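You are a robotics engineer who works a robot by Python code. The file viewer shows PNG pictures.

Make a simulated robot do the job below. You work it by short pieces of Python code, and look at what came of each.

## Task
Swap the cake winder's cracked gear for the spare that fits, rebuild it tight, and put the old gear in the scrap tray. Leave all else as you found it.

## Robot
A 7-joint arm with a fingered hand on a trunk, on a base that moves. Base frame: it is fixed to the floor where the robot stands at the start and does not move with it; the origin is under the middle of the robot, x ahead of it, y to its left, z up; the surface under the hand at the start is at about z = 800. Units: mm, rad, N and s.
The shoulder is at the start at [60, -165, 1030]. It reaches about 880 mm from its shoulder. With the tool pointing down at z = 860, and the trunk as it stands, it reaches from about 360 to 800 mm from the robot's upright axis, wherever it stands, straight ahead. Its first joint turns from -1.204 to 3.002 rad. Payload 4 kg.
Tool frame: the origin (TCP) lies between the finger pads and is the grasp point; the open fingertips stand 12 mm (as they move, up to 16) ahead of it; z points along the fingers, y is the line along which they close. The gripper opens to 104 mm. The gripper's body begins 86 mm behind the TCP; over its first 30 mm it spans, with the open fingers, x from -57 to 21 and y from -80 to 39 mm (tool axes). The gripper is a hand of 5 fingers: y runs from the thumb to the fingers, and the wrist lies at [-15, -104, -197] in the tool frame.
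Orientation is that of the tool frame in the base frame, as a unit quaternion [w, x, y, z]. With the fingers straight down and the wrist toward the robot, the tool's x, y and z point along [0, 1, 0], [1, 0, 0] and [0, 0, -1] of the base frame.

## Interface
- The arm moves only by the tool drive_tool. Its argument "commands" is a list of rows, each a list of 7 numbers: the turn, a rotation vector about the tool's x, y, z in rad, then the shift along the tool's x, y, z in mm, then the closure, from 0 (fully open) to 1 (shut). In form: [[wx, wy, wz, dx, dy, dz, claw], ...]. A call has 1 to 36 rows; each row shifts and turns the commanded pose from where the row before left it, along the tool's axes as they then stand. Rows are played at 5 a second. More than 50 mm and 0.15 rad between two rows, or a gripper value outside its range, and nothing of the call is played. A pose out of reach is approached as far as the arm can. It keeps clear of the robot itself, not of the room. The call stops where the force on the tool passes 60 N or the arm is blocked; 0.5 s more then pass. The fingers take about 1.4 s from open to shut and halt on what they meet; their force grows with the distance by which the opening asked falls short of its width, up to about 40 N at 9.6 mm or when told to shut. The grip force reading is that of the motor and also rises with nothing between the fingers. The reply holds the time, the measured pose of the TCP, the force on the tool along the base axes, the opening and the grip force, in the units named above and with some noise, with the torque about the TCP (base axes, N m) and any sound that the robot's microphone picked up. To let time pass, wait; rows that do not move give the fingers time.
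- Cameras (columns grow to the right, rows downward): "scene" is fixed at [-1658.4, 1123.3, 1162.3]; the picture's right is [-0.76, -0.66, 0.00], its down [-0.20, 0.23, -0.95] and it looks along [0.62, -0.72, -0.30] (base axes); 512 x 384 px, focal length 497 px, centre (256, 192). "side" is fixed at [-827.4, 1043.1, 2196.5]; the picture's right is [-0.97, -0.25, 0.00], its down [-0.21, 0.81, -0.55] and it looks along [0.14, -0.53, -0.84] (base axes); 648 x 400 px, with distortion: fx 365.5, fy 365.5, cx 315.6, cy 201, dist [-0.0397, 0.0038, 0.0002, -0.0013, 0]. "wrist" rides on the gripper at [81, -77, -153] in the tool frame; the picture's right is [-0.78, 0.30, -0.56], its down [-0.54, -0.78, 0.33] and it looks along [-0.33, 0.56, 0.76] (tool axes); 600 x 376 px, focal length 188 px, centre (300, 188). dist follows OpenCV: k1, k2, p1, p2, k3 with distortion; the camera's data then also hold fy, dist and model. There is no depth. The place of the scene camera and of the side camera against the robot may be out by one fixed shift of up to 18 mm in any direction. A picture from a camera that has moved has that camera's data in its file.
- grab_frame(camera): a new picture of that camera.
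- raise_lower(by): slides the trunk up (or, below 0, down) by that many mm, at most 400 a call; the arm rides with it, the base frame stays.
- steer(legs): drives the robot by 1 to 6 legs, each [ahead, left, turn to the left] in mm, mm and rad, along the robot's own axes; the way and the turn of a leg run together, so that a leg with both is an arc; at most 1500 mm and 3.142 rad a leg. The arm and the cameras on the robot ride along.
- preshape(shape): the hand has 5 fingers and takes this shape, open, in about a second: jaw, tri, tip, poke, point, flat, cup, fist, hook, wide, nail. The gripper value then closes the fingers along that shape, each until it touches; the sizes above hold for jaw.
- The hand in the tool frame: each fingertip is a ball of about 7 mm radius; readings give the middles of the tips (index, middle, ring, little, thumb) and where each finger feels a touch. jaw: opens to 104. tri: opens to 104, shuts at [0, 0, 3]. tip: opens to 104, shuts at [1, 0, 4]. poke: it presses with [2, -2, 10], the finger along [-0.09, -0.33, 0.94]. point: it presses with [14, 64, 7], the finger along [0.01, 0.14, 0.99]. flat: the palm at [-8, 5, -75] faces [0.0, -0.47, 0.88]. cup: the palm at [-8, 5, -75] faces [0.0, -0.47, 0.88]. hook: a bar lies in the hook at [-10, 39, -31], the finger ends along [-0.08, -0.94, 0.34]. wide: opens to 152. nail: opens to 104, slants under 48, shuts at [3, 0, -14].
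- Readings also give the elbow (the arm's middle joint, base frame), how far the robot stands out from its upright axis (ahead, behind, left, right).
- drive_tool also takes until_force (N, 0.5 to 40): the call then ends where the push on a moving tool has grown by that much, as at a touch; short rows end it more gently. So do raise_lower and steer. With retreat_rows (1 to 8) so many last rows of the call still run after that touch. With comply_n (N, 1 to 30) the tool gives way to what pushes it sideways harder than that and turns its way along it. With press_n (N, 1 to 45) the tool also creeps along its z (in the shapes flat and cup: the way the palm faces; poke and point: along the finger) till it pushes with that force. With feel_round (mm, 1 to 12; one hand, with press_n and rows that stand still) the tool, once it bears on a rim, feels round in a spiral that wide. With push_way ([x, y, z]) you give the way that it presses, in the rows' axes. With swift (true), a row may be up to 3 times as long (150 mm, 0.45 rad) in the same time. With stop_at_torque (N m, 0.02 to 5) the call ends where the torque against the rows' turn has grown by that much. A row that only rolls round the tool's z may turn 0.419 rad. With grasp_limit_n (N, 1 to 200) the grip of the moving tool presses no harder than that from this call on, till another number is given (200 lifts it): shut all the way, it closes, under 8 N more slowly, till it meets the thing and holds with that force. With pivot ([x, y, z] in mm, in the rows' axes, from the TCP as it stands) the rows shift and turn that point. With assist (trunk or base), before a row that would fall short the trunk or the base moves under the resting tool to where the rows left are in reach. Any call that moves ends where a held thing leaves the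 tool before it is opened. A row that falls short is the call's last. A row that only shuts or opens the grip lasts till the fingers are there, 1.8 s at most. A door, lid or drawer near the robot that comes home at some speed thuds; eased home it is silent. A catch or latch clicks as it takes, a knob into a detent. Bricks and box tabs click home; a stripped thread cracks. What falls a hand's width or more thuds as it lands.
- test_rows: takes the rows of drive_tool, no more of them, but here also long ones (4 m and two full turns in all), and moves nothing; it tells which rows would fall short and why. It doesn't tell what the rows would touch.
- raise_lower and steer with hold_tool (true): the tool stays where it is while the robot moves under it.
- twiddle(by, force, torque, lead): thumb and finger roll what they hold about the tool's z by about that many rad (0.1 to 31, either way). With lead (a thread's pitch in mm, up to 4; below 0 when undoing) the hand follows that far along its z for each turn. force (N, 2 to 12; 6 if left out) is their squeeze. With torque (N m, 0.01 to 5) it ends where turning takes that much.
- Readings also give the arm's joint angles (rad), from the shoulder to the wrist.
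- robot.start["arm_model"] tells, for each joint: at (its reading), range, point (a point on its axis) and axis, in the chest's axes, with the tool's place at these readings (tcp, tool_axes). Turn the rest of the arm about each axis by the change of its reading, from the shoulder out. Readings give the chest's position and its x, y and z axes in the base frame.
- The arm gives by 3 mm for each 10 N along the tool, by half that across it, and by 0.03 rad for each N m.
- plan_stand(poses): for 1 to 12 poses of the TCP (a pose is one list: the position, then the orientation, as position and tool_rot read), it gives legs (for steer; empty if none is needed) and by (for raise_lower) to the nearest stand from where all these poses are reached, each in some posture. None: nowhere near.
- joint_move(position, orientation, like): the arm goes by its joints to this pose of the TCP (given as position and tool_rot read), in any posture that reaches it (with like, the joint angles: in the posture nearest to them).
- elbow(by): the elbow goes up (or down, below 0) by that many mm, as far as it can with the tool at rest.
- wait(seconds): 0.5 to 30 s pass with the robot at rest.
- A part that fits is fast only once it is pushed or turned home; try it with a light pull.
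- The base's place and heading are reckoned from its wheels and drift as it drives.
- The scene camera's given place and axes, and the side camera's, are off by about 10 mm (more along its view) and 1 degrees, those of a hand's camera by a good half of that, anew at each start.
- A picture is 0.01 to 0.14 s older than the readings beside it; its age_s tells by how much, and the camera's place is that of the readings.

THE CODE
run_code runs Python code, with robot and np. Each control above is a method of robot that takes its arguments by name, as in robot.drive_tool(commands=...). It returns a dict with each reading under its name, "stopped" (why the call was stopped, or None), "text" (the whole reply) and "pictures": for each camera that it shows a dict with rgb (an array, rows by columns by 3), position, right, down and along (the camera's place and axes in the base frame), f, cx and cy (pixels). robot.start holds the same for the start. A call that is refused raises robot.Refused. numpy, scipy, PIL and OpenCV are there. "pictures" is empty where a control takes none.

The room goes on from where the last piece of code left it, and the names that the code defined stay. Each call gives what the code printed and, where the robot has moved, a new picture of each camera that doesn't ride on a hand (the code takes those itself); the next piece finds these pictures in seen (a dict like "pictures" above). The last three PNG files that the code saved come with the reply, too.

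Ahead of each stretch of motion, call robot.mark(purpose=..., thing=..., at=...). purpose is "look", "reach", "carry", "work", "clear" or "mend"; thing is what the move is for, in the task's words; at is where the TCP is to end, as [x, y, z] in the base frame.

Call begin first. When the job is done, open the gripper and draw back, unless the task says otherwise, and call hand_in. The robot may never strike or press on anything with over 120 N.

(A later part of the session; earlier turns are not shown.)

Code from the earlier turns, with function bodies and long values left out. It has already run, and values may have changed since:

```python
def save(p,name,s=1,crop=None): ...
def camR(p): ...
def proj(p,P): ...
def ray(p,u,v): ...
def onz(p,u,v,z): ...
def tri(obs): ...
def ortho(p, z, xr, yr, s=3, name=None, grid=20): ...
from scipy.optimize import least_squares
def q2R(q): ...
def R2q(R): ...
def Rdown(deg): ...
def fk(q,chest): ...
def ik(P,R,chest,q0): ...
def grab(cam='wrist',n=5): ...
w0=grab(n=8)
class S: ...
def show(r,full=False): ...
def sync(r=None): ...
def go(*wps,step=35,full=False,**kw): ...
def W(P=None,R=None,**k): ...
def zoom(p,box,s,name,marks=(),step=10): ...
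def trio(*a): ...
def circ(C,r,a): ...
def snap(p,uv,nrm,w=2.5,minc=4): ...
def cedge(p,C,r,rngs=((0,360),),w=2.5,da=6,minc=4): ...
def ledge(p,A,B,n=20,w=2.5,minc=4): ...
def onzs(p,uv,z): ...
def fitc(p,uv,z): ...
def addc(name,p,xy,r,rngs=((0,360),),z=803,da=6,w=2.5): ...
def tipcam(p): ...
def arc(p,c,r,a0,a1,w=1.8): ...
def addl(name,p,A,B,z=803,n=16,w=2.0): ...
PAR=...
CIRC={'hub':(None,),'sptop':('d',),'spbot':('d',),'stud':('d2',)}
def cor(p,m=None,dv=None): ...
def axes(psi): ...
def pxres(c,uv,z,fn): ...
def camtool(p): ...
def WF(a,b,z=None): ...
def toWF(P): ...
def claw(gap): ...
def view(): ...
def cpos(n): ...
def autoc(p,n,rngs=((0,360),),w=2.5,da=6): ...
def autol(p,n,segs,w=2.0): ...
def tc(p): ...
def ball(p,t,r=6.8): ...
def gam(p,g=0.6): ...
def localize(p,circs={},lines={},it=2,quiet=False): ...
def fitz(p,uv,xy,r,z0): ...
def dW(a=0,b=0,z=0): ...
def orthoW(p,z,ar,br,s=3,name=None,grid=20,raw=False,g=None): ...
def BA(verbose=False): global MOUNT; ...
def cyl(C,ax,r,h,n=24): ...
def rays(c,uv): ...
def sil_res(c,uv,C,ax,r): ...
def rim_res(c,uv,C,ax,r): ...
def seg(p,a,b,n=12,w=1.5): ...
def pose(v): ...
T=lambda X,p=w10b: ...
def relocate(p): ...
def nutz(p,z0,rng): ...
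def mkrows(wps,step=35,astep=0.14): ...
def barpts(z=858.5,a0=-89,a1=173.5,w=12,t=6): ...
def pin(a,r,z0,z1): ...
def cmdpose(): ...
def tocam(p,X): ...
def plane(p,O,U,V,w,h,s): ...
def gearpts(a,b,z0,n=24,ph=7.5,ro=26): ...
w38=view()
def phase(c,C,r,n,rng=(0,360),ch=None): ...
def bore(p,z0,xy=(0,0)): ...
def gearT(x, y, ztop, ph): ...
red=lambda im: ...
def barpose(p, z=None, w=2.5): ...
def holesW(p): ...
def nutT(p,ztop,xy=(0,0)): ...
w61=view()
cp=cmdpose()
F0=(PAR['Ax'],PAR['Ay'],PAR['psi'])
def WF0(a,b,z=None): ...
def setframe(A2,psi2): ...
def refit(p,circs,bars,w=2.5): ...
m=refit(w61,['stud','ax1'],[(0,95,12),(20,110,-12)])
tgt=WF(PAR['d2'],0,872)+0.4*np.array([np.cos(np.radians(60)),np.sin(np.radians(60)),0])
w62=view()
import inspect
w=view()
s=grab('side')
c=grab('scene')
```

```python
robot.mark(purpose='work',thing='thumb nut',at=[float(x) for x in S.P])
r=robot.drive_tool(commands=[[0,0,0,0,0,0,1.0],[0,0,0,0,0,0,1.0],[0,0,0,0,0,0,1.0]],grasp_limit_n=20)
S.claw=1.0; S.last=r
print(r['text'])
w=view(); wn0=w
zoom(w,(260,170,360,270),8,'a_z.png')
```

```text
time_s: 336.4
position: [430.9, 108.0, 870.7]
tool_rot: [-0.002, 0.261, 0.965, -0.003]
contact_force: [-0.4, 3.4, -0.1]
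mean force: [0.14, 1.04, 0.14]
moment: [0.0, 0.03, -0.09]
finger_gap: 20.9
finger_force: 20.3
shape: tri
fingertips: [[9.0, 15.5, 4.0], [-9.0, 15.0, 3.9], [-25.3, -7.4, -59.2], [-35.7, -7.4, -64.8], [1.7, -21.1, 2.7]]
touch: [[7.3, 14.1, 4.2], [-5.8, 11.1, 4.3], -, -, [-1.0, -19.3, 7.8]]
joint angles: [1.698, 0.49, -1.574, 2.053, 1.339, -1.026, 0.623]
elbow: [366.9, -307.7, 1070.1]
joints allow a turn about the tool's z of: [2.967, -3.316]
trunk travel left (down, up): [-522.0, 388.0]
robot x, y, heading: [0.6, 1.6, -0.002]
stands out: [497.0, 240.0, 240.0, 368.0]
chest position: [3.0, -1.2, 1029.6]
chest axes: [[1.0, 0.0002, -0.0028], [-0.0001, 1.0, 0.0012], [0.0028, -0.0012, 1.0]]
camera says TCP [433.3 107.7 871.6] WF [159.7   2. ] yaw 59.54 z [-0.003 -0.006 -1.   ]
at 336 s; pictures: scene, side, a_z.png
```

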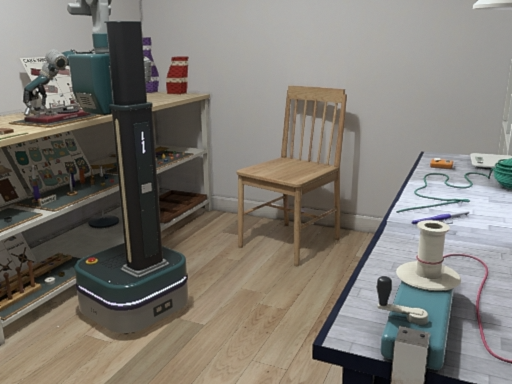

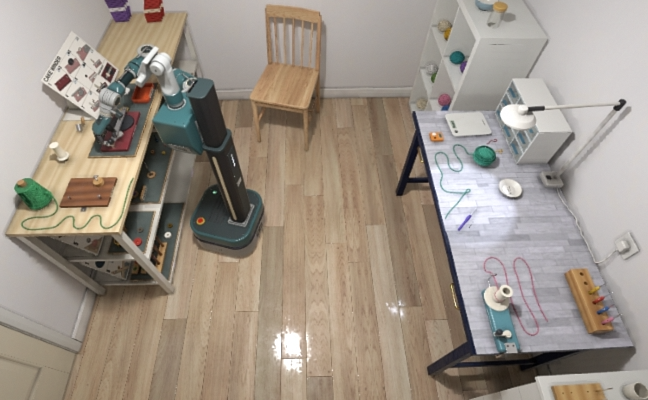

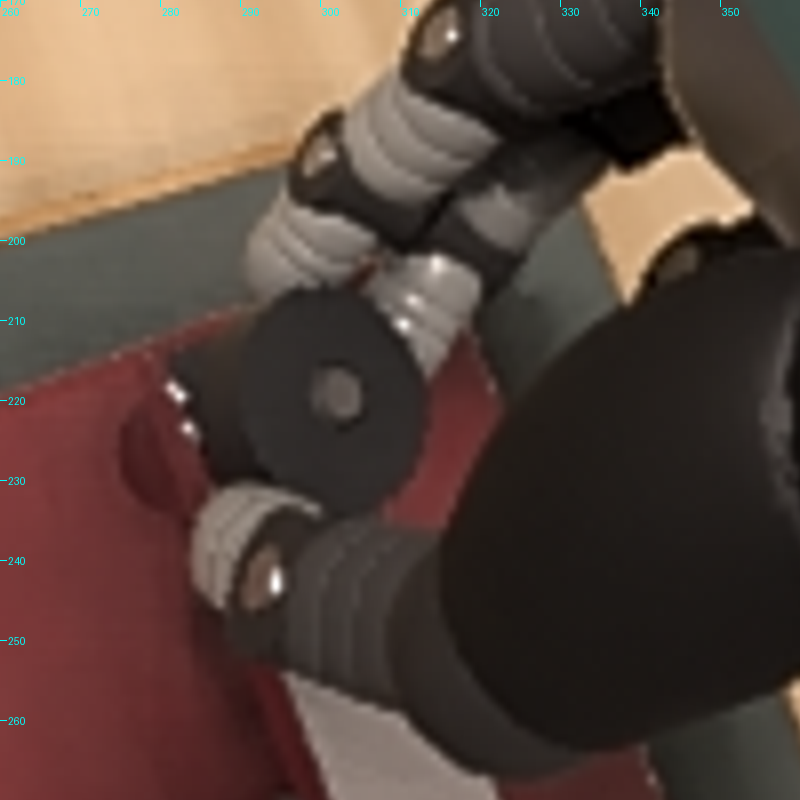

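```python
def mom(n=8):
    M=[];F=[]
    for i in range(n):
        r=robot.grab_frame(camera='wrist')
        if 'moment' not in r: print(r['text']); return None
        M.append(r['moment']);F.append(r['contact_force'])
    return np.mean(M,0).round(3),np.mean(F,0).round(2),np.std(M,0).round(3),r
m=mom(); print(m[:3] if m else None)
```

```text
taken
None
at 336 s; pictures: none, as the robot has not moved
```

```python
def turn(a,n=2,piv=(0.2,-1.0,0),**kw):
    rows=[[0,0,a/n,0,0,0,1.0]]*n
    r=robot.drive_tool(commands=rows,pivot=list(piv),**kw)
    S.last=r
    q=r['tool_rot']
    yaw=180-2*np.degrees(np.arctan2(q[2],q[1])); 
    print('t',r['time_s'],'yaw',round(2*np.degrees(np.arctan2(q[2],q[1]))-90,1),'P',r['position'],'F',r['contact_force'],'M',r['moment'],'gap',r['finger_gap'],'ff',r['finger_force'],r['stopped'],r.get('sound'))
    print('   ',[r['fingertips'][i] for i in (0,1,4)],r['touch'])
    return r
for i in range(4):
    r=turn(0.10,2)
    if r['moment'][2]>0.22 or np.hypot(*r['contact_force'][:2])>6: break
w=view(); zoom(w,(260,170,360,270),8,'a_z.png')
```

```text
t 337.4 yaw 54.0 P [431.8, 108.1, 872.8] F [-1.4, 3.1, 0.2] M [0.04, 0.01, 0.07] gap 18.3 ff 19.9 None None
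    [[10.1, 15.8, 4.1], [-10.3, 14.8, 3.3], [0.0, -20.5, 3.0]] [[7.6, 12.7, 4.6], [-7.1, 10.8, 4.2], None, None, [-0.9, -15.6, 4.2]]
t 338.1 yaw 48.7 P [431.7, 108.3, 872.9] F [-2.1, 3.8, 1.0] M [0.05, -0.01, 0.13] gap 18.3 ff 19.9 None None
    [[10.1, 15.8, 4.1], [-9.0, 16.0, 4.5], [-2.8, -19.5, 2.3]] [[8.0, 12.5, 3.7], [-6.9, 12.0, 4.4], None, None, [-1.6, -15.9, 2.1]]
t 339.0 yaw 43.1 P [432.3, 107.9, 873.1] F [-1.8, 2.8, -0.6] M [0.04, -0.02, 0.18] gap 18.3 ff 20.0 None None
    [[10.1, 15.8, 4.1], [-9.0, 16.0, 4.5], [-2.8, -19.5, 2.3]] [[8.3, 12.1, 3.8], [-7.7, 11.5, 3.9], None, None, [-1.6, -15.0, 1.4]]
t 339.7 yaw 37.5 P [431.7, 107.6, 872.3] F [-0.8, 1.1, -0.7] M [0.06, -0.02, 0.3] gap 18.4 ff 19.4 None None
    [[9.9, 14.9, 4.0], [-9.0, 16.0, 4.5], [-4.8, -19.5, 2.4]] [[8.0, 10.8, 4.2], [-9.1, 12.6, 3.7], None, None, [-2.2, -15.7, 1.6]]
camera says TCP [433.2 107.5 870.3] WF [159.5   2. ] yaw 37.43 z [-0.001 -0.002 -1.   ]
at 340 s; pictures: scene, side, a_z.png
```

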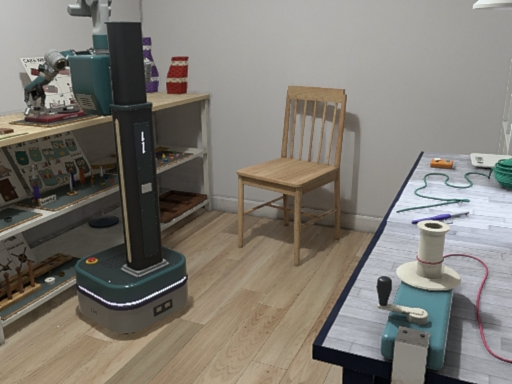

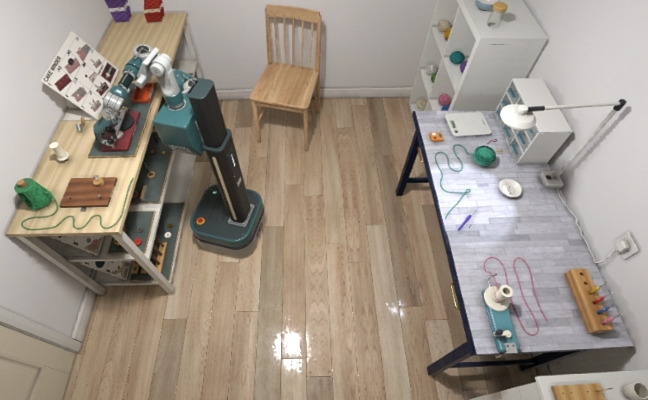

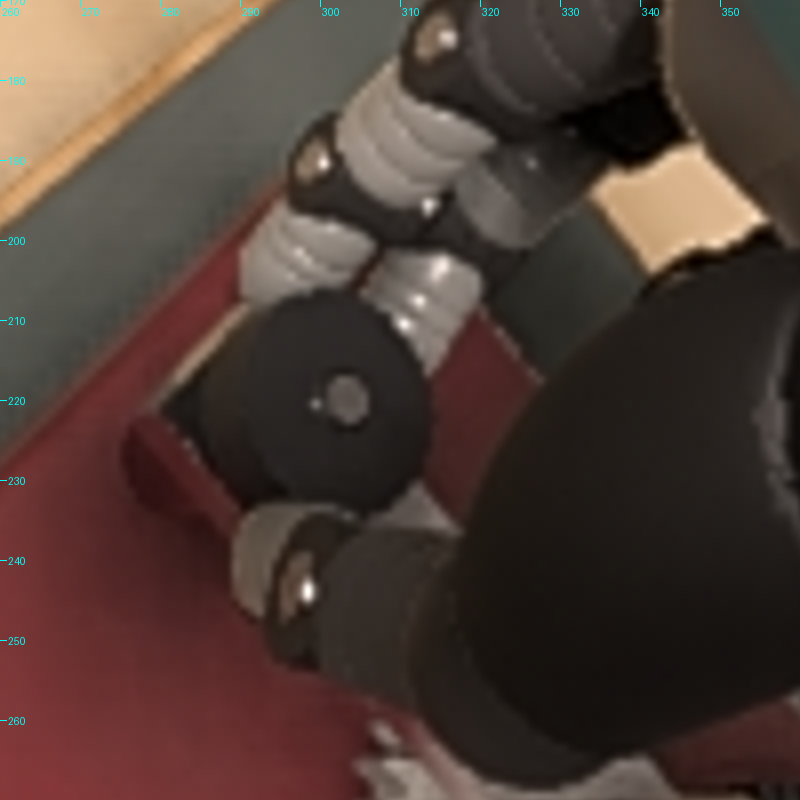

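```python
r=turn(0.08,2)
w=view(); zoom(w,(260,170,360,270),8,'a_z.png')
```

```text
t 340.5 yaw 32.9 P [433.2, 105.0, 871.7] F [3.7, -1.3, 0.2] M [0.04, -0.04, 0.22] gap 18.3 ff 20.8 None None
    [[9.9, 14.9, 4.0], [-8.8, 14.0, 2.8], [-2.4, -20.8, 1.9]] [[8.4, 12.5, 3.6], [-5.9, 10.2, 3.4], None, None, [0.0, -16.2, 1.7]]
camera says TCP [434.5 104.8 871.9] WF [156.6   2.4] yaw 32.84 z [ 0.004 -0.004 -1.   ]
at 341 s; pictures: scene, side, a_z.png
```

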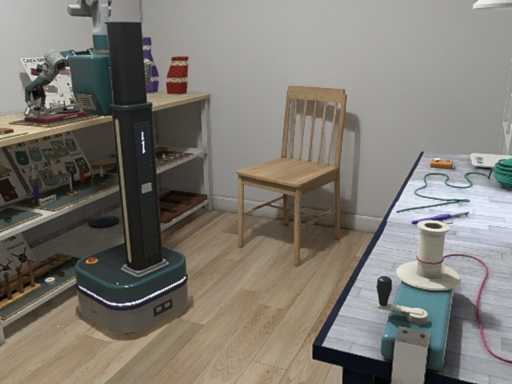

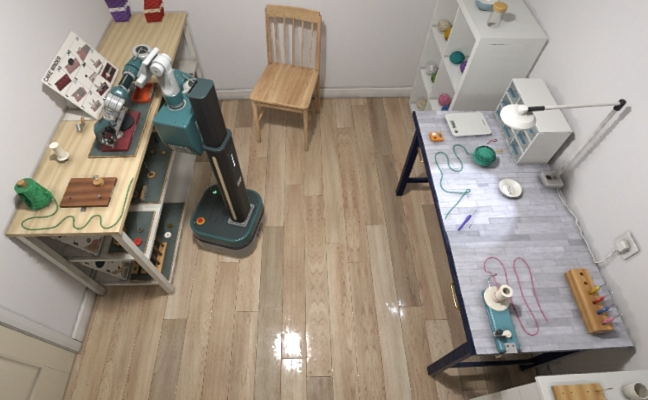

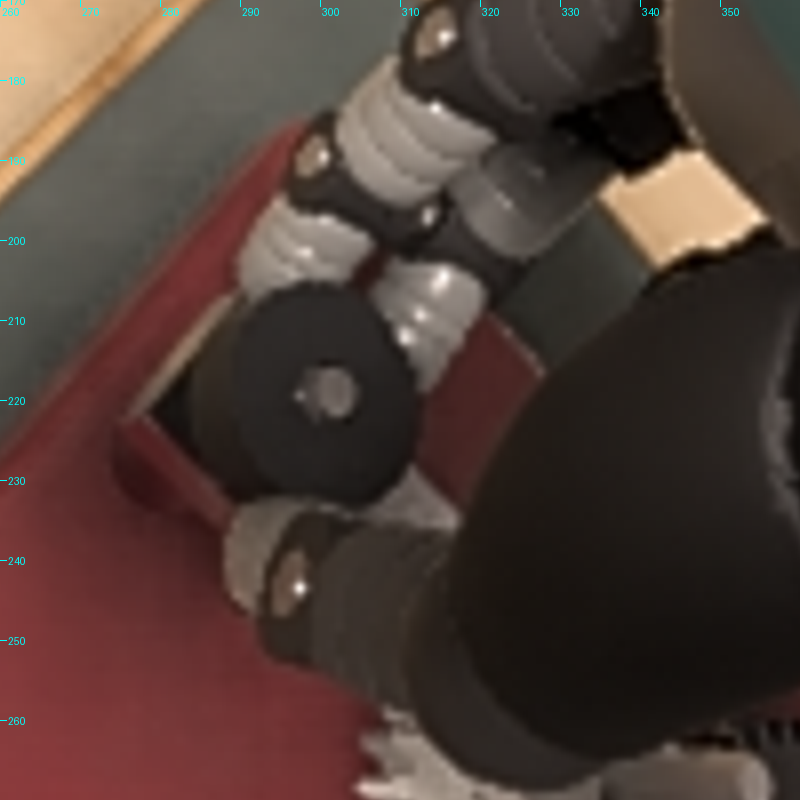

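```python
names=[k for k,v in globals().items() if isinstance(v,dict) and 'rgb' in v and 'tP' in v]
print(names)
from PIL import Image, ImageDraw
Cc=WF0(-25,225,822)
tiles=[];lab=[]
for n in names:
    p=globals()[n]
    try:
        c_=cor(p)
        uv=np.array(proj(c_,Cc)).ravel()
        d=np.linalg.norm(Cc-c_['position']); fr=(Cc-c_['position'])@c_['along']
        if 10<uv[0]<590 and 10<uv[1]<366 and fr>0:
            print(n,uv.round(0),round(d),round(fr),np.round(toWF(c_['position']),0))
    except Exception as e: print(n,e)
```

```text
['w0', 'w1', 'p', 'w2', 'w3', 'w4', 'w5', 'w6', 'w7', 'w8', 'w9', 'w10', 'w10b', 'w11', 'w12', 'w13', 'w14', 'w15', 'w16', 'w17', 'w18', 'w19', 'w20', 'w21', 'w22', 'w23', 'w24', 'w25', 'w26', 'w27', 'w28', 'w29', 'w30', 'w31', 'w32', 'w33', 'w34', 'w35', 'w36', 'w37', 'w38', 'w39', 'w40', 'w41', 'w42', 'w43', 'w44', 'w45', 'w46', 'w47', 'w48', 'w49', 'w50', 'w51', 'w52', 'w53', 'w54', 'w55', 'w56', 'w57', 'w58', 'w59', 'w60', 'w61', 'w62', 'w', 'wn0']
w0 [233. 117.] 417 370 [ 14. -51.]
w1 [309. 149.] 427 417 [ 94. -76.]
p [309. 149.] 427 417 [ 94. -76.]
w2 [327. 131.] 389 369 [ 94. -79.]
w3 [327. 130.] 390 369 [ 93. -80.]
w4 [323. 134.] 396 378 [ 93. -78.]
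w5 [328. 131.] 388 368 [ 94. -78.]
w6 [314. 142.] 414 401 [ 94. -78.]
w7 [316. 243.] 234 224 [110. 150.]
w8 [332. 241.] 216 205 [111. 149.]
w9 [332. 240.] 212 202 [108. 149.]
w10 [331. 240.] 213 202 [108. 149.]
w10b [331. 240.] 213 202 [108. 149.]
w11 [297. 241.] 282 271 [113. 140.]
w12 [325. 176.] 483 478 [181. -80.]
w13 [337. 168.] 454 443 [180. -77.]
w14 [337. 168.] 455 444 [181. -78.]
w15 [324. 175.] 484 479 [180. -79.]
w16 [381. 300.] 392 316 [297. 163.]
w17 [387. 300.] 385 308 [296. 162.]
w18 [388. 301.] 385 307 [296. 163.]
w19 [371. 180.] 473 442 [255. -79.]
w20 [382. 175.] 457 418 [253. -77.]
w23 [424. 196.] 482 402 [338. -56.]
w24 [431. 194.] 479 393 [339. -56.]
w25 [431. 194.] 479 392 [339. -56.]
w26 [337. 147.] 413 397 [135. -80.]
w27 [351. 140.] 396 371 [141. -80.]
w28 [351. 139.] 394 369 [138. -79.]
w29 [336. 149.] 415 400 [138. -78.]
w33 [359. 155.] 417 392 [180. -78.]
w34 [368. 149.] 408 377 [179. -80.]
w35 [344. 163.] 441 426 [179. -80.]
w36 [276.  72.] 331 280 [-37. -53.]
w37 [280.  67.] 325 272 [-36. -52.]
w38 [230.  63.] 308 245 [-88. -11.]
w39 [234.  50.] 296 229 [-88. -10.]
w40 [234.  50.] 296 229 [-88. -10.]
w41 [345. 162.] 436 421 [177. -79.]
w42 [347. 161.] 433 416 [177. -78.]
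w43 [363. 152.] 413 385 [179. -79.]
w44 [367. 150.] 408 377 [179. -79.]
w45 [348. 161.] 435 417 [179. -81.]
w48 [338. 148.] 411 394 [139. -78.]
w49 [350. 139.] 394 369 [139. -79.]
w50 [352. 139.] 393 368 [139. -80.]
w51 [416. 198.] 487 415 [337. -55.]
w52 [433. 193.] 477 390 [338. -56.]
w53 [433. 193.] 477 390 [338. -56.]
w54 [374. 179.] 467 434 [255. -77.]
w55 [381. 176.] 460 422 [256. -77.]
w56 [383. 169.] 463 422 [275. -64.]
w60 [346. 125.] 450 415 [287. -25.]
w61 [412. 281.] 445 352 [ 177. -116.]
w62 [410. 276.] 440 353 [ 167. -115.]
w [393. 207.] 452 403 [ 216. -100.]
wn0 [410. 276.] 440 353 [ 167. -115.]
at 341 s; pictures: none, as the robot has not moved
```

```python
import cv2
def montage(lst,Cc,half_mm,name,size=420,cols=3,draw=None,g=0.8):
    ims=[]
    for n in lst:
        p=globals()[n] if isinstance(n,str) else n
        c_=cor(p); uv=np.array(proj(c_,Cc)).ravel(); d=(Cc-c_['position'])@c_['along']
        h=half_mm*c_['f']/d; s=size/(2*h)
        M=np.array([[s,0,-(uv[0]-h)*s+ (s-1)/2*0],[0,s,-(uv[1]-h)*s]])
        im=cv2.warpAffine(p['rgb'],M,(size,size),flags=cv2.INTER_CUBIC)
        im=(255*(im/255.)**g).astype(np.uint8)
        I=Image.fromarray(im); D=ImageDraw.Draw(I); D.text((3,3),str(n) if isinstance(n,str) else '',fill=(0,255,255))
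        if draw is not None:
            for pts,col in draw:
                q=np.array([np.array(proj(c_,P)).ravel() for P in pts]); q=q*s+M[:,2]
                D.line([tuple(x) for x in q],fill=col,width=1)
        ims.append(np.array(I))
    while len(ims)%cols: ims.append(np.zeros_like(ims[0]))
    out=np.vstack([np.hstack(ims[i:i+cols]) for i in range(0,len(ims),cols)])
    Image.fromarray(out).save(name)
montage(['w10b','w11','w16','w28','w37','w38','w39','w53','w62'],Cc,70,'a_m.png')
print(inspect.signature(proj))
```

```text
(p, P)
at 341 s; pictures: a_m.png
```

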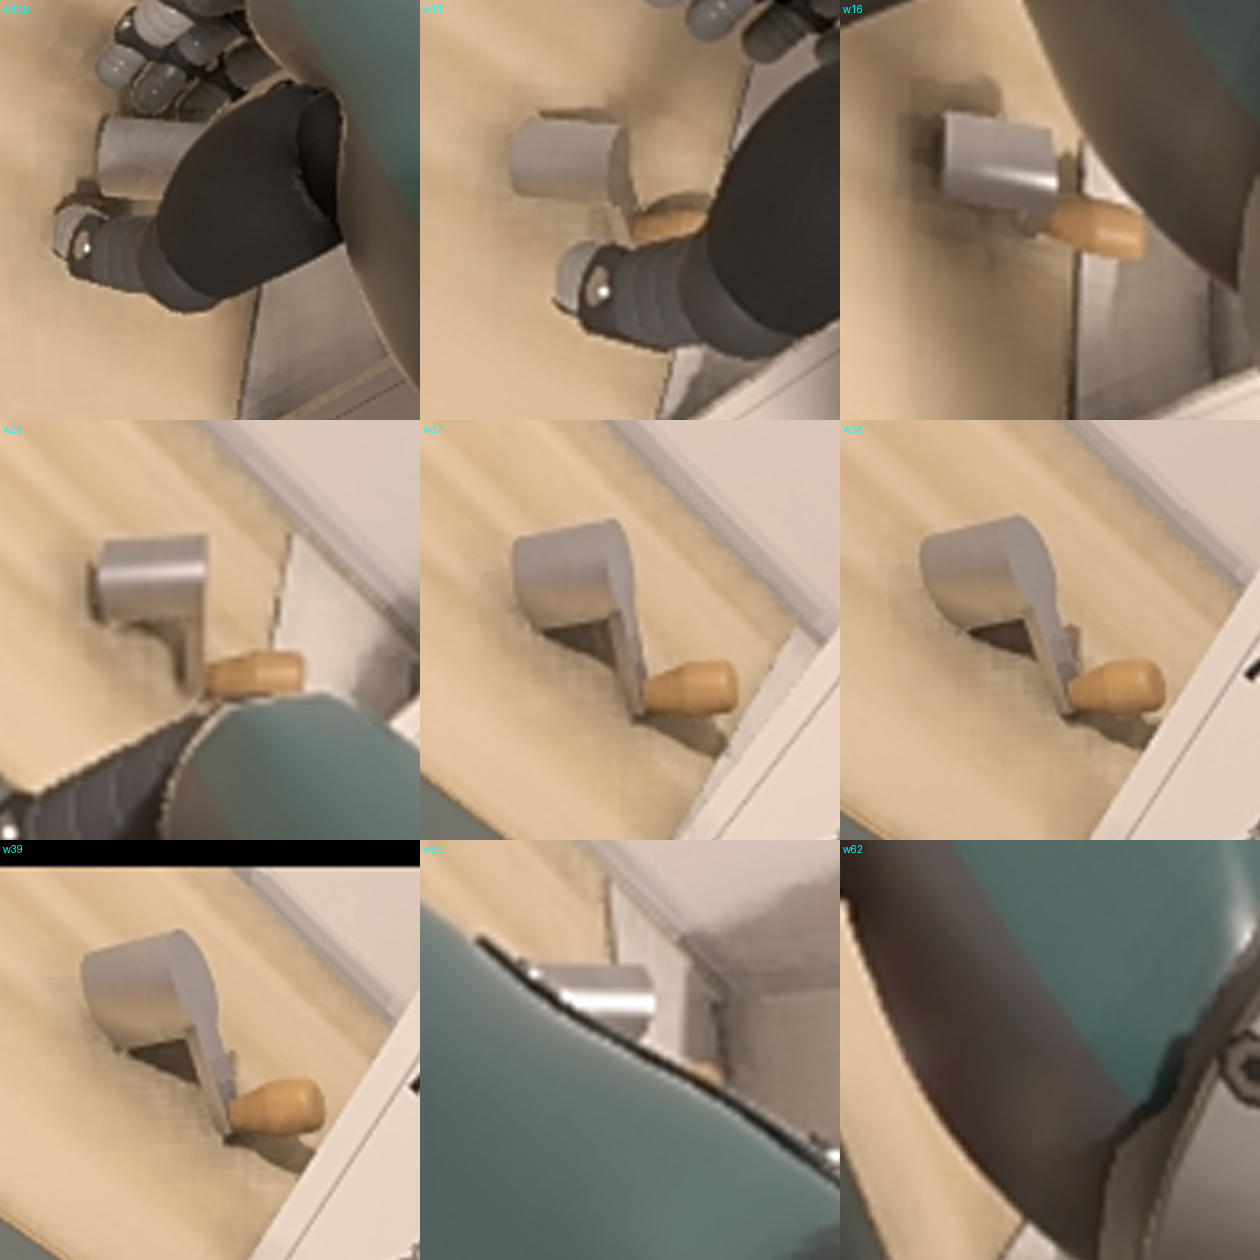

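```python
montage(['w0','w1','w2','w3','w5','w6'],WF0(-20,0,890),70,'a_m.png')
montage(['w7','w8','w9','w10'],WF0(-20,225,835),80,'a_m2.png',cols=2,size=500)
s=grab('side',8); 
uv=np.array(proj(s,Cc)).ravel(); print(uv)
zoom(s,(int(uv[0])-30,int(uv[1])-30,int(uv[0])+30,int(uv[1])+30),12,'a_z.png')
```

```text
[ 86.93310108 124.45617466]
at 341 s; pictures: a_m.png, a_m2.png, a_z.png
```

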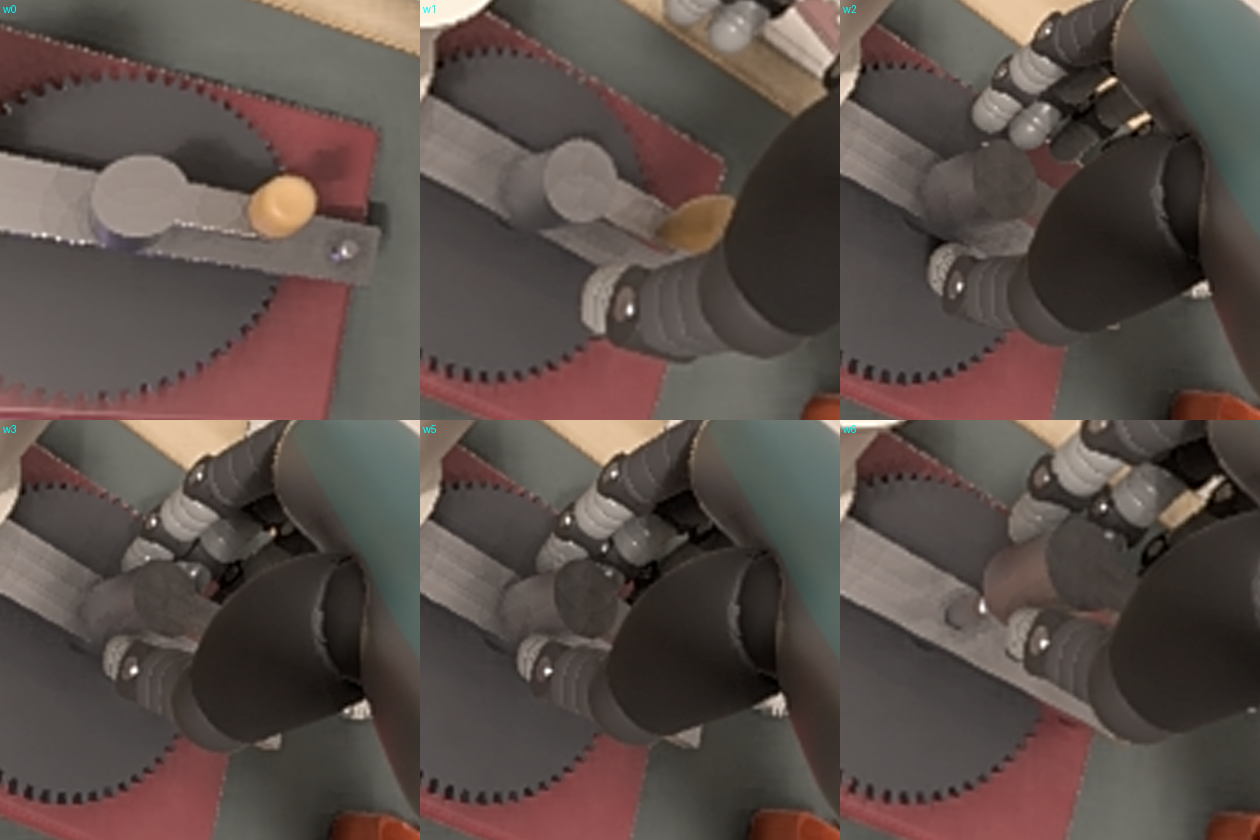

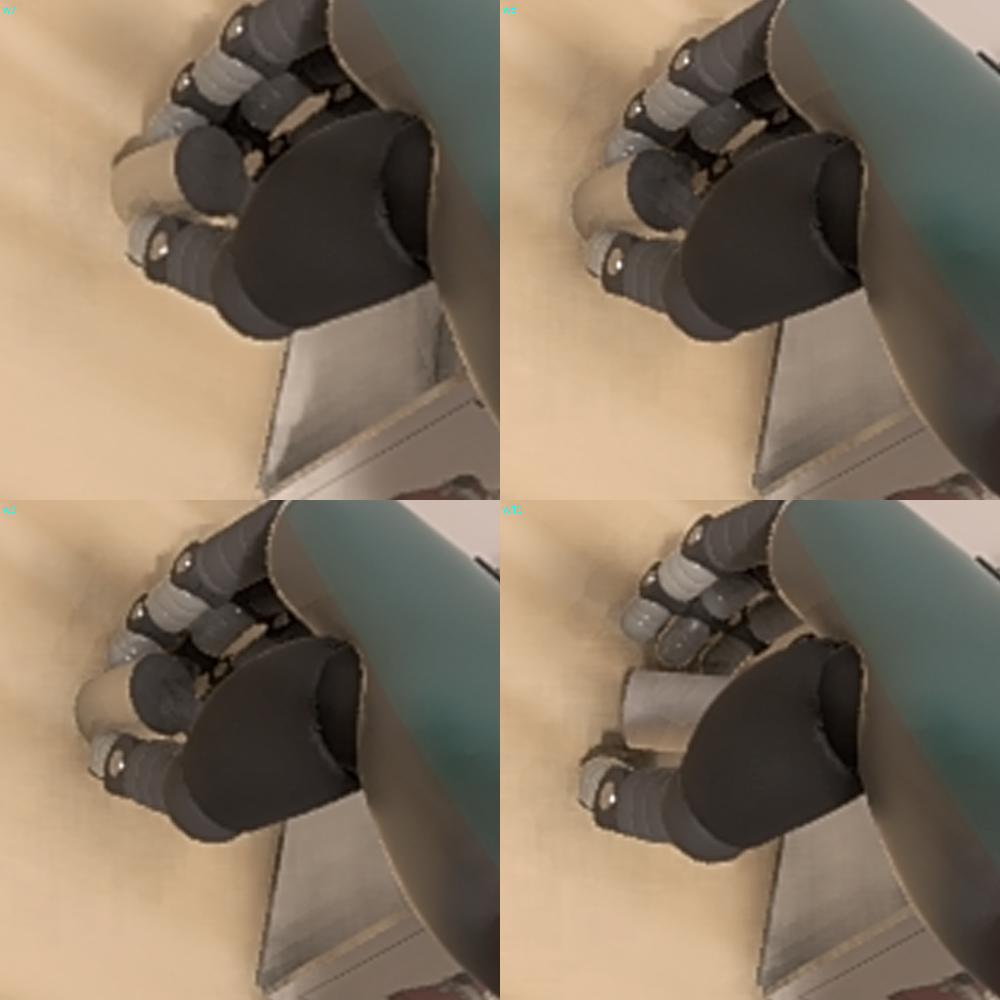

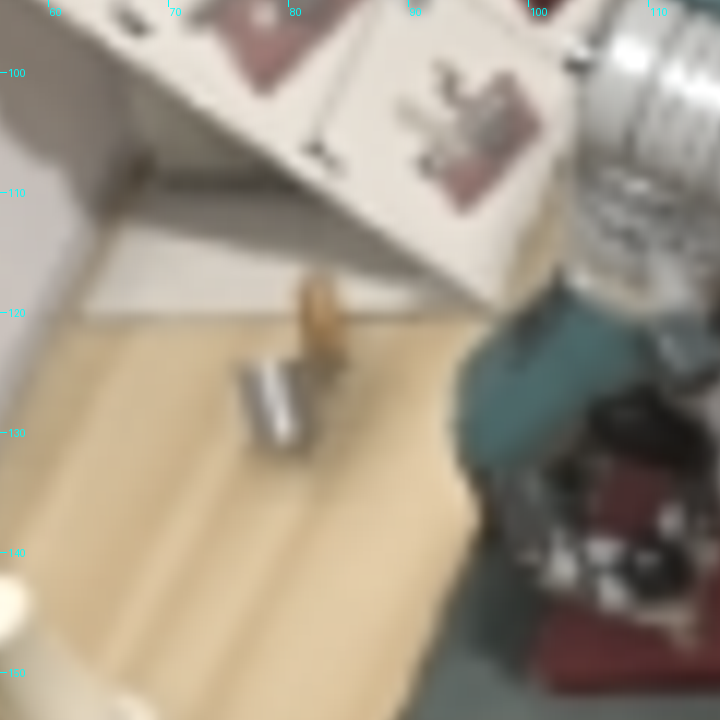

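```python
from scipy.optimize import least_squares
from scipy.spatial.transform import Rotation as Ro
def tile2uv(n,Cc,half,size,xy):
    p=globals()[n] if isinstance(n,str) else n
    c_=cor(p); uv=np.array(proj(c_,Cc)).ravel(); d=(Cc-c_['position'])@c_['along']
    h=half*c_['f']/d; s=size/(2*h)
    return np.array(xy)/s+uv-h
org={'w11':(420,0),'w16':(840,0),'w28':(0,420),'w37':(420,420),'w38':(840,420)}
pts={'w37':{'hb':(527,582),'ht':(620,566),'kb':(642,697),'kt':(733,686)},
'w38':{'hb':(943,587),'ht':(1035,560),'kb':(1070,697),'kt':(1152,684)},
'w28':{'hb':(100,578),'ht':(207,574),'kb':(207,680),'kt':(303,672)},
'w16':{'hb':(945,156),'ht':(1055,170),'kt':(1143,235)},
'w11':{'hb':(522,160),'ht':(620,164),'kb':(636,232)}}
OB=[(n,k,tile2uv(n,Cc,70,420,np.array(v)-org[n])) for n in pts for k,v in pts[n].items()]
def mdl(x):
    R=Ro.from_rotvec(x[3:6]).as_matrix()
    L={'hb':[0,0,0],'ht':[0,0,x[6]],'kb':[x[7],0,x[6]],'kt':[x[7],0,x[6]+x[8]]}
    return {k:x[:3]+R@np.array(v) for k,v in L.items()},R
def res(x):
    M,_=mdl(x)
    return np.concatenate([np.array(proj(cor(globals()[n]),M[k])).ravel()-uv for n,k,uv in OB])
ea=dW(1,0,0);eb=dW(0,1,0);ez=np.array([0,0,1.])
z0=(-ea+ez)/2**.5; x0=(-ea-ez)/2**.5; Rg=np.c_[x0,np.cross(z0,x0),z0]
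x=np.r_[WF0(-5,228,808),Ro.from_matrix(Rg).as_rotvec(),33,42,35]
o=least_squares(res,x); x=o.x; M,Rc=mdl(x)
print(np.round(o.fun,1)); print(x[6:])
def toW0(P):
    o_=WF0(0,0,0); a_=WF0(1,0,0)-o_; b_=WF0(0,1,0)-o_
    return np.array([(P-o_)@a_,(P-o_)@b_,P[2]])
def vW0(v):
    o_=WF0(0,0,0); a_=WF0(1,0,0)-o_; b_=WF0(0,1,0)-o_
    return np.array([v@a_,v@b_,v[2]])
for k in M: print(k,toW0(M[k]).round(1),M[k].round(1))
print('axis',vW0(Rc[:,2]).round(3),'arm',vW0(Rc[:,0]).round(3),'side',vW0(Rc[:,1]).round(3), 'tilt',np.degrees(np.arccos(Rc[2,2])))
xc=x.copy()
def crank_lines(P,R,H=33,L=42,K=35,wd=7,th=4):
    out=[]
    t=np.linspace(0,2*np.pi,33)
    T=lambda v:(np.array(v)@R.T+P)
    for z in (0,H): out.append((T(np.c_[13.1*np.cos(t),13.1*np.sin(t),0*t+z]),(255,0,0)))
    out.append((T([[11,wd,H],[L+6,wd,H],[L+6,-wd,H],[11,-wd,H]]),(0,255,0)))
    out.append((T([[11,wd,H-th],[L+6,wd,H-th],[L+6,-wd,H-th],[11,-wd,H-th]]),(0,160,0)))
    for z,r_ in ((H,5.5),(H+K*.6,8.5),(H+K,7)): out.append((T(np.c_[L+r_*np.cos(t),r_*np.sin(t),0*t+z]),(0,0,255)))
    return out
montage(['w10b','w11','w16','w28','w37','w38','w39','w53','w49'],Cc,70,'a_m.png',draw=crank_lines(x[:3],Rc,*x[6:9]))
```

```text
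[-0.8  0.  -0.2 -0.2 -0.  -0.4 -0.5 -0.7  0.5 -1.3 -0.3  1.1  0.8 -0.2
  1.1 -0.1  0.4  0.5  0.  -0.1 -0.2 -0.   0.   0.5 -0.6  0.2 -0.9  0.2
 -0.7  0.3  0.4 -0.3  0.3  0.   0.4  0.9]
[33.92315469 37.56488588 32.03841814]
hb [ 11.1 228.5 806.5] [691.9  36.4 806.5]
ht [-11.7 233.7 831.1] [703.2  15.9 831.1]
kb [-39.2 223.5 807.6] [701.  -13.4 807.6]
kt [-60.8 228.4 830.8] [711.7 -32.7 830.8]
axis [-0.672  0.153  0.725] arm [-0.733 -0.271 -0.623] side [-0.101  0.951 -0.294] tilt 43.57088474507229
at 341 s; pictures: a_m.png
```

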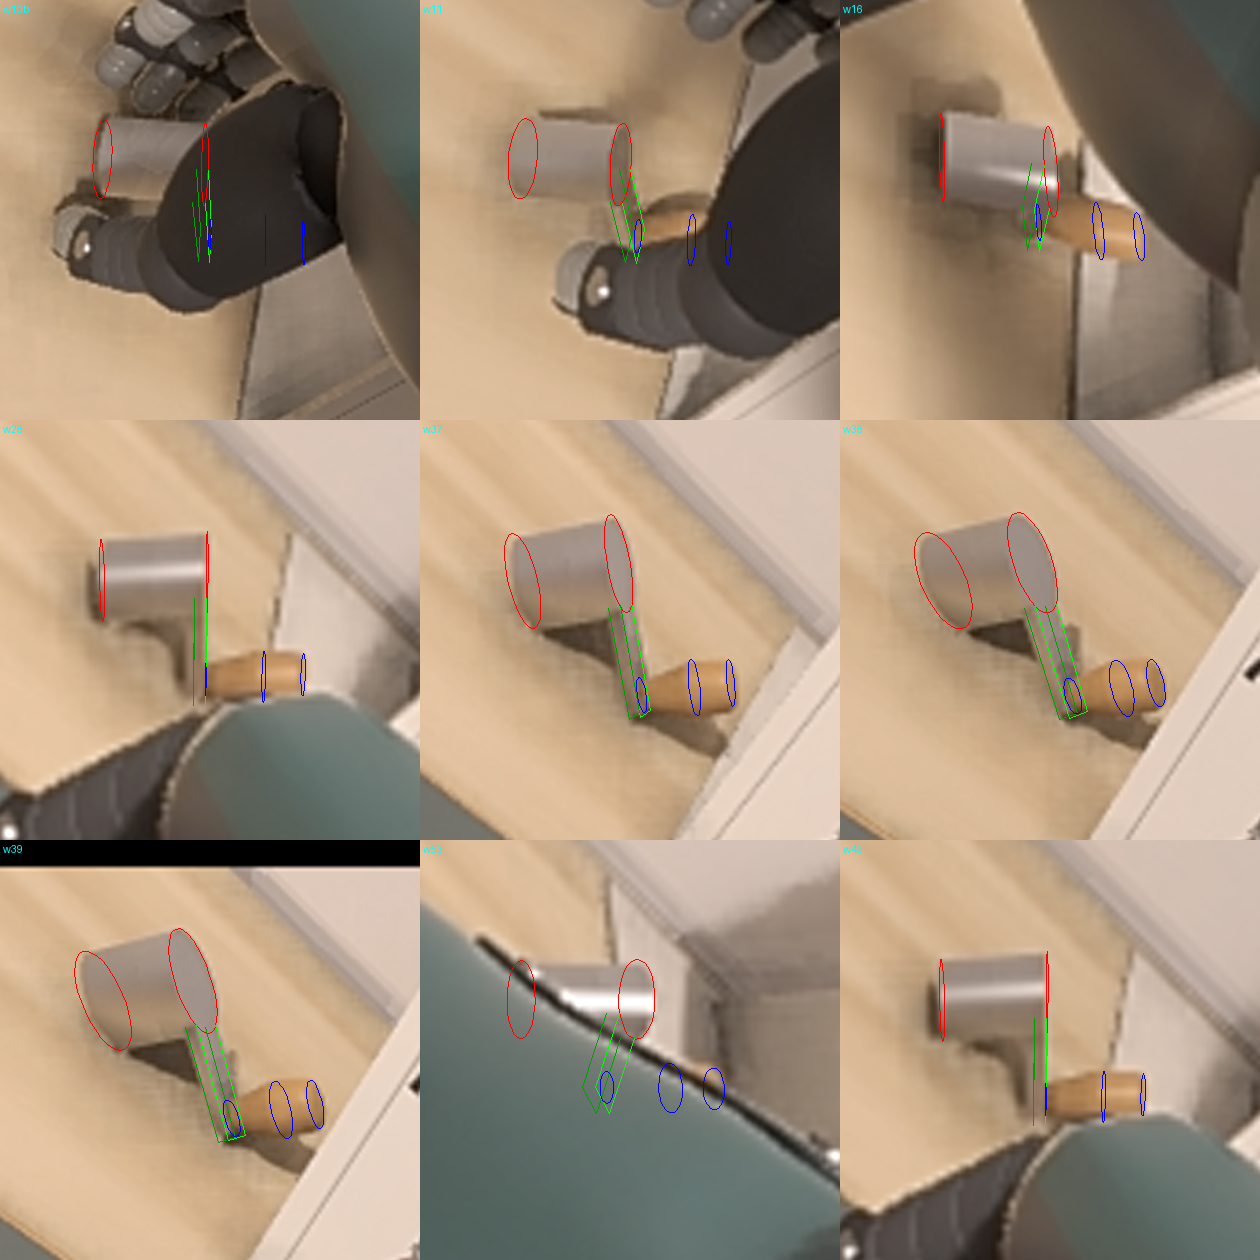

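```python
def chartview(p,name,s=3):
    c_=cor(p)
    A=np.arange(-72+10,-400,-1/s); Z=np.arange(1130,795,-1/s*0.865)
    aa,zz=np.meshgrid(A,Z); bb=165+0.58*(zz-800)
    o_=WF0(0,0,0); a_=WF0(1,0,0)-o_; b_=WF0(0,1,0)-o_
    P=o_+aa[...,None]*a_+bb[...,None]*b_+zz[...,None]*np.array([0,0,1.])
    d=P-c_['position']; zc=d@c_['along']
    u=c_['cx']+c_['f']*(d@c_['right'])/zc; v=c_['cy']+c_['f']*(d@c_['down'])/zc
    im=cv2.remap(p['rgb'],u.astype(np.float32),v.astype(np.float32),cv2.INTER_CUBIC)
    Image.fromarray(im).save(name)
chartview(w0,'a_c0.png'); chartview(w38,'a_c1.png')
save(w0,'a_w.png',2)
```

```text
at 341 s; pictures: a_c0.png, a_c1.png, a_w.png
```

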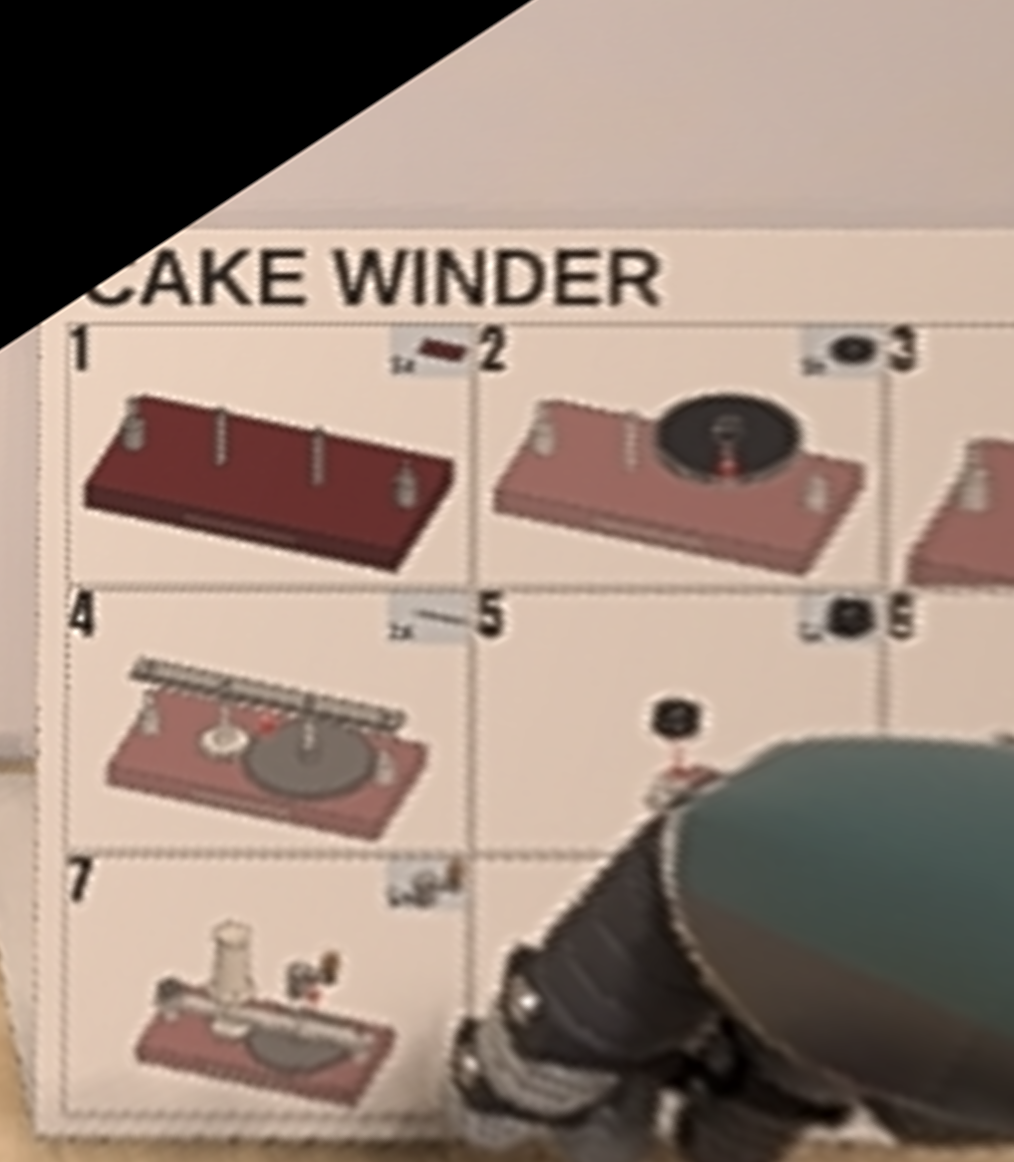

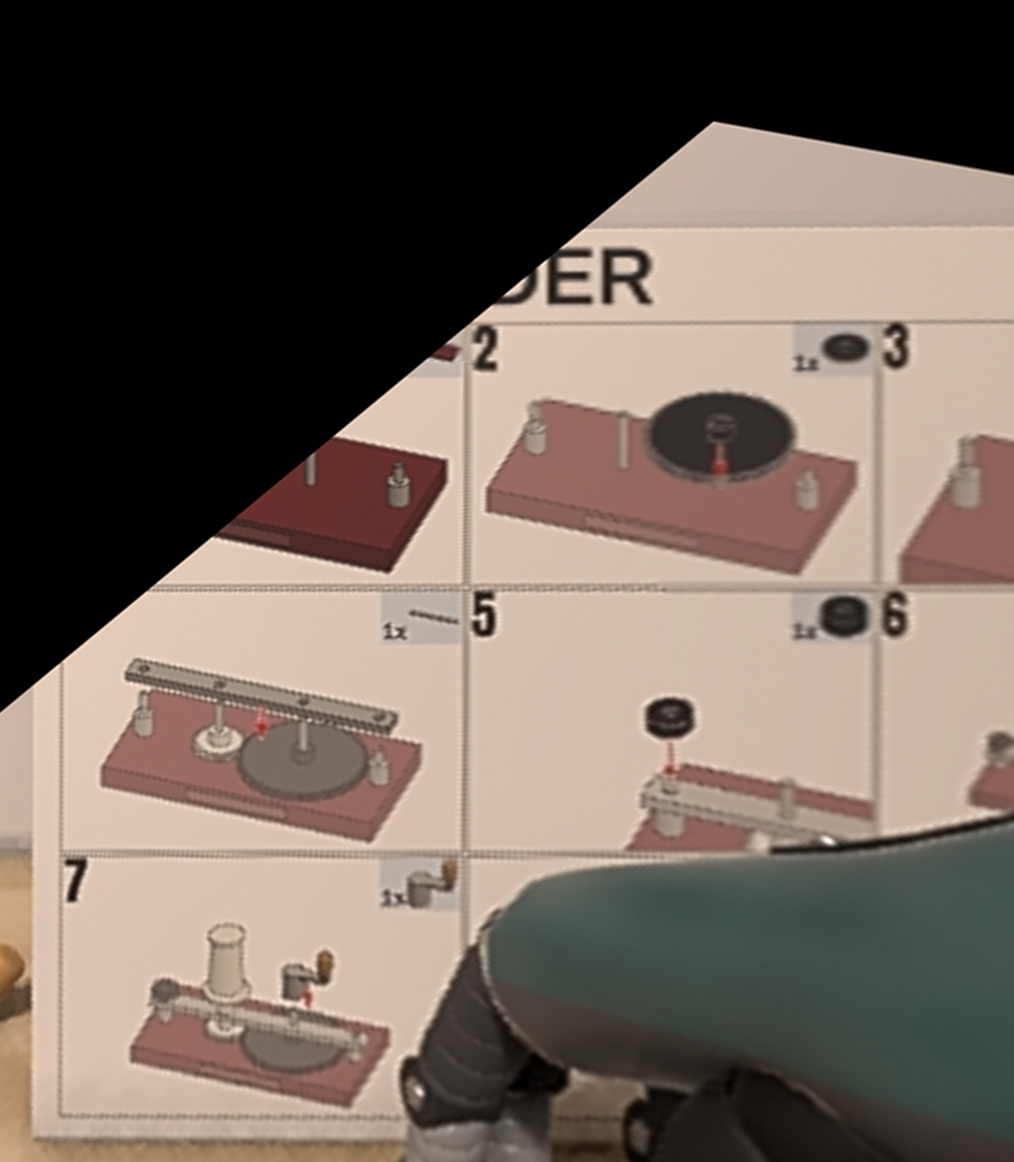

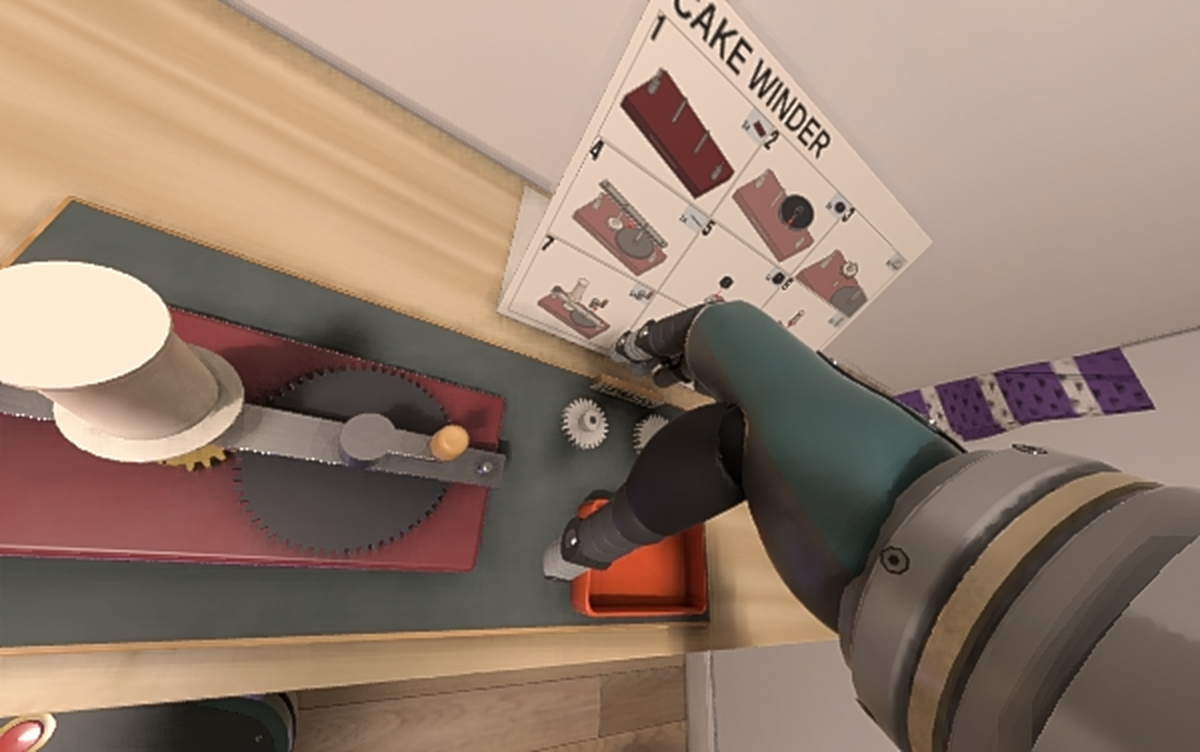

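```python
Psp=np.array([649.8,224.3,878.6])
robot.mark(purpose='clear',thing='thumb nut',at=[436.,110.,905.])
r=robot.preshape(shape='jaw'); S.last=r; S.claw=0.0
print(r['position'],r['contact_force'],r['fingertips'])
S.P=cmdpose(); S.R=Rdown(60-np.degrees(0.48))
print(S.P)
w63=view()
robot.mark(purpose='reach',thing='spool',at=Psp.tolist())
go(W(S.P+[6,4,30],Rdown(31),c=0.0), W(np.array([520,155,945.]),Rdown(24),c=0.15), W(np.array([630,215,945.]),Rdown(16.2),c=0.35), W(Psp+[0,0,45],Rdown(16.2),c=0.40))
w64=view(); save(w63,'a_w0.png',2); save(w64,'a_w.png',2)
```

```text
[432.6, 108.1, 872.6] [0.2, -0.2, -0.3] [[6.0, 56.3, 3.1], [-11.2, 57.1, 3.2], [-27.6, 53.7, 0.8], [-42.8, 45.8, -13.1], [0.1, -57.2, 2.9]]
[439.9530164   92.18196893 872.58      ]
camera says TCP [433.1 107.3 871.2] WF [159.4   1.8] yaw 32.23 z [-0.003 -0.007 -1.   ]
t 344.5 pos [643.7, 240.8, 922.6] yaw 15.8 z [-0.002 -0.003 -1.   ] F [0.1, -0.1, 0.1] M [0.01, -0.03, -0.02] gap 63.8 ff 0.1 stopped None
    fingertips: [[6.4, 38.2, 4.0], [-11.3, 38.6, 4.6], [-27.2, 39.0, 0.2], [-42.6, 40.3, -12.3], [0.5, -39.1, 2.7]] | joint angles: [1.766, -0.199, -1.571, 0.895, 1.255, -1.23, 0.888] | elbow: [384.5, -77.7, 1089.0] | joints allow a turn about the tool's z of: [0.524, -1.047]
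camera says TCP [644.4 238.3 922.6] WF [225.  241.6] yaw 15.88 z [-0.003 -0.004 -1.   ]
at 345 s; pictures: scene, side, a_w0.png, a_w.png
```

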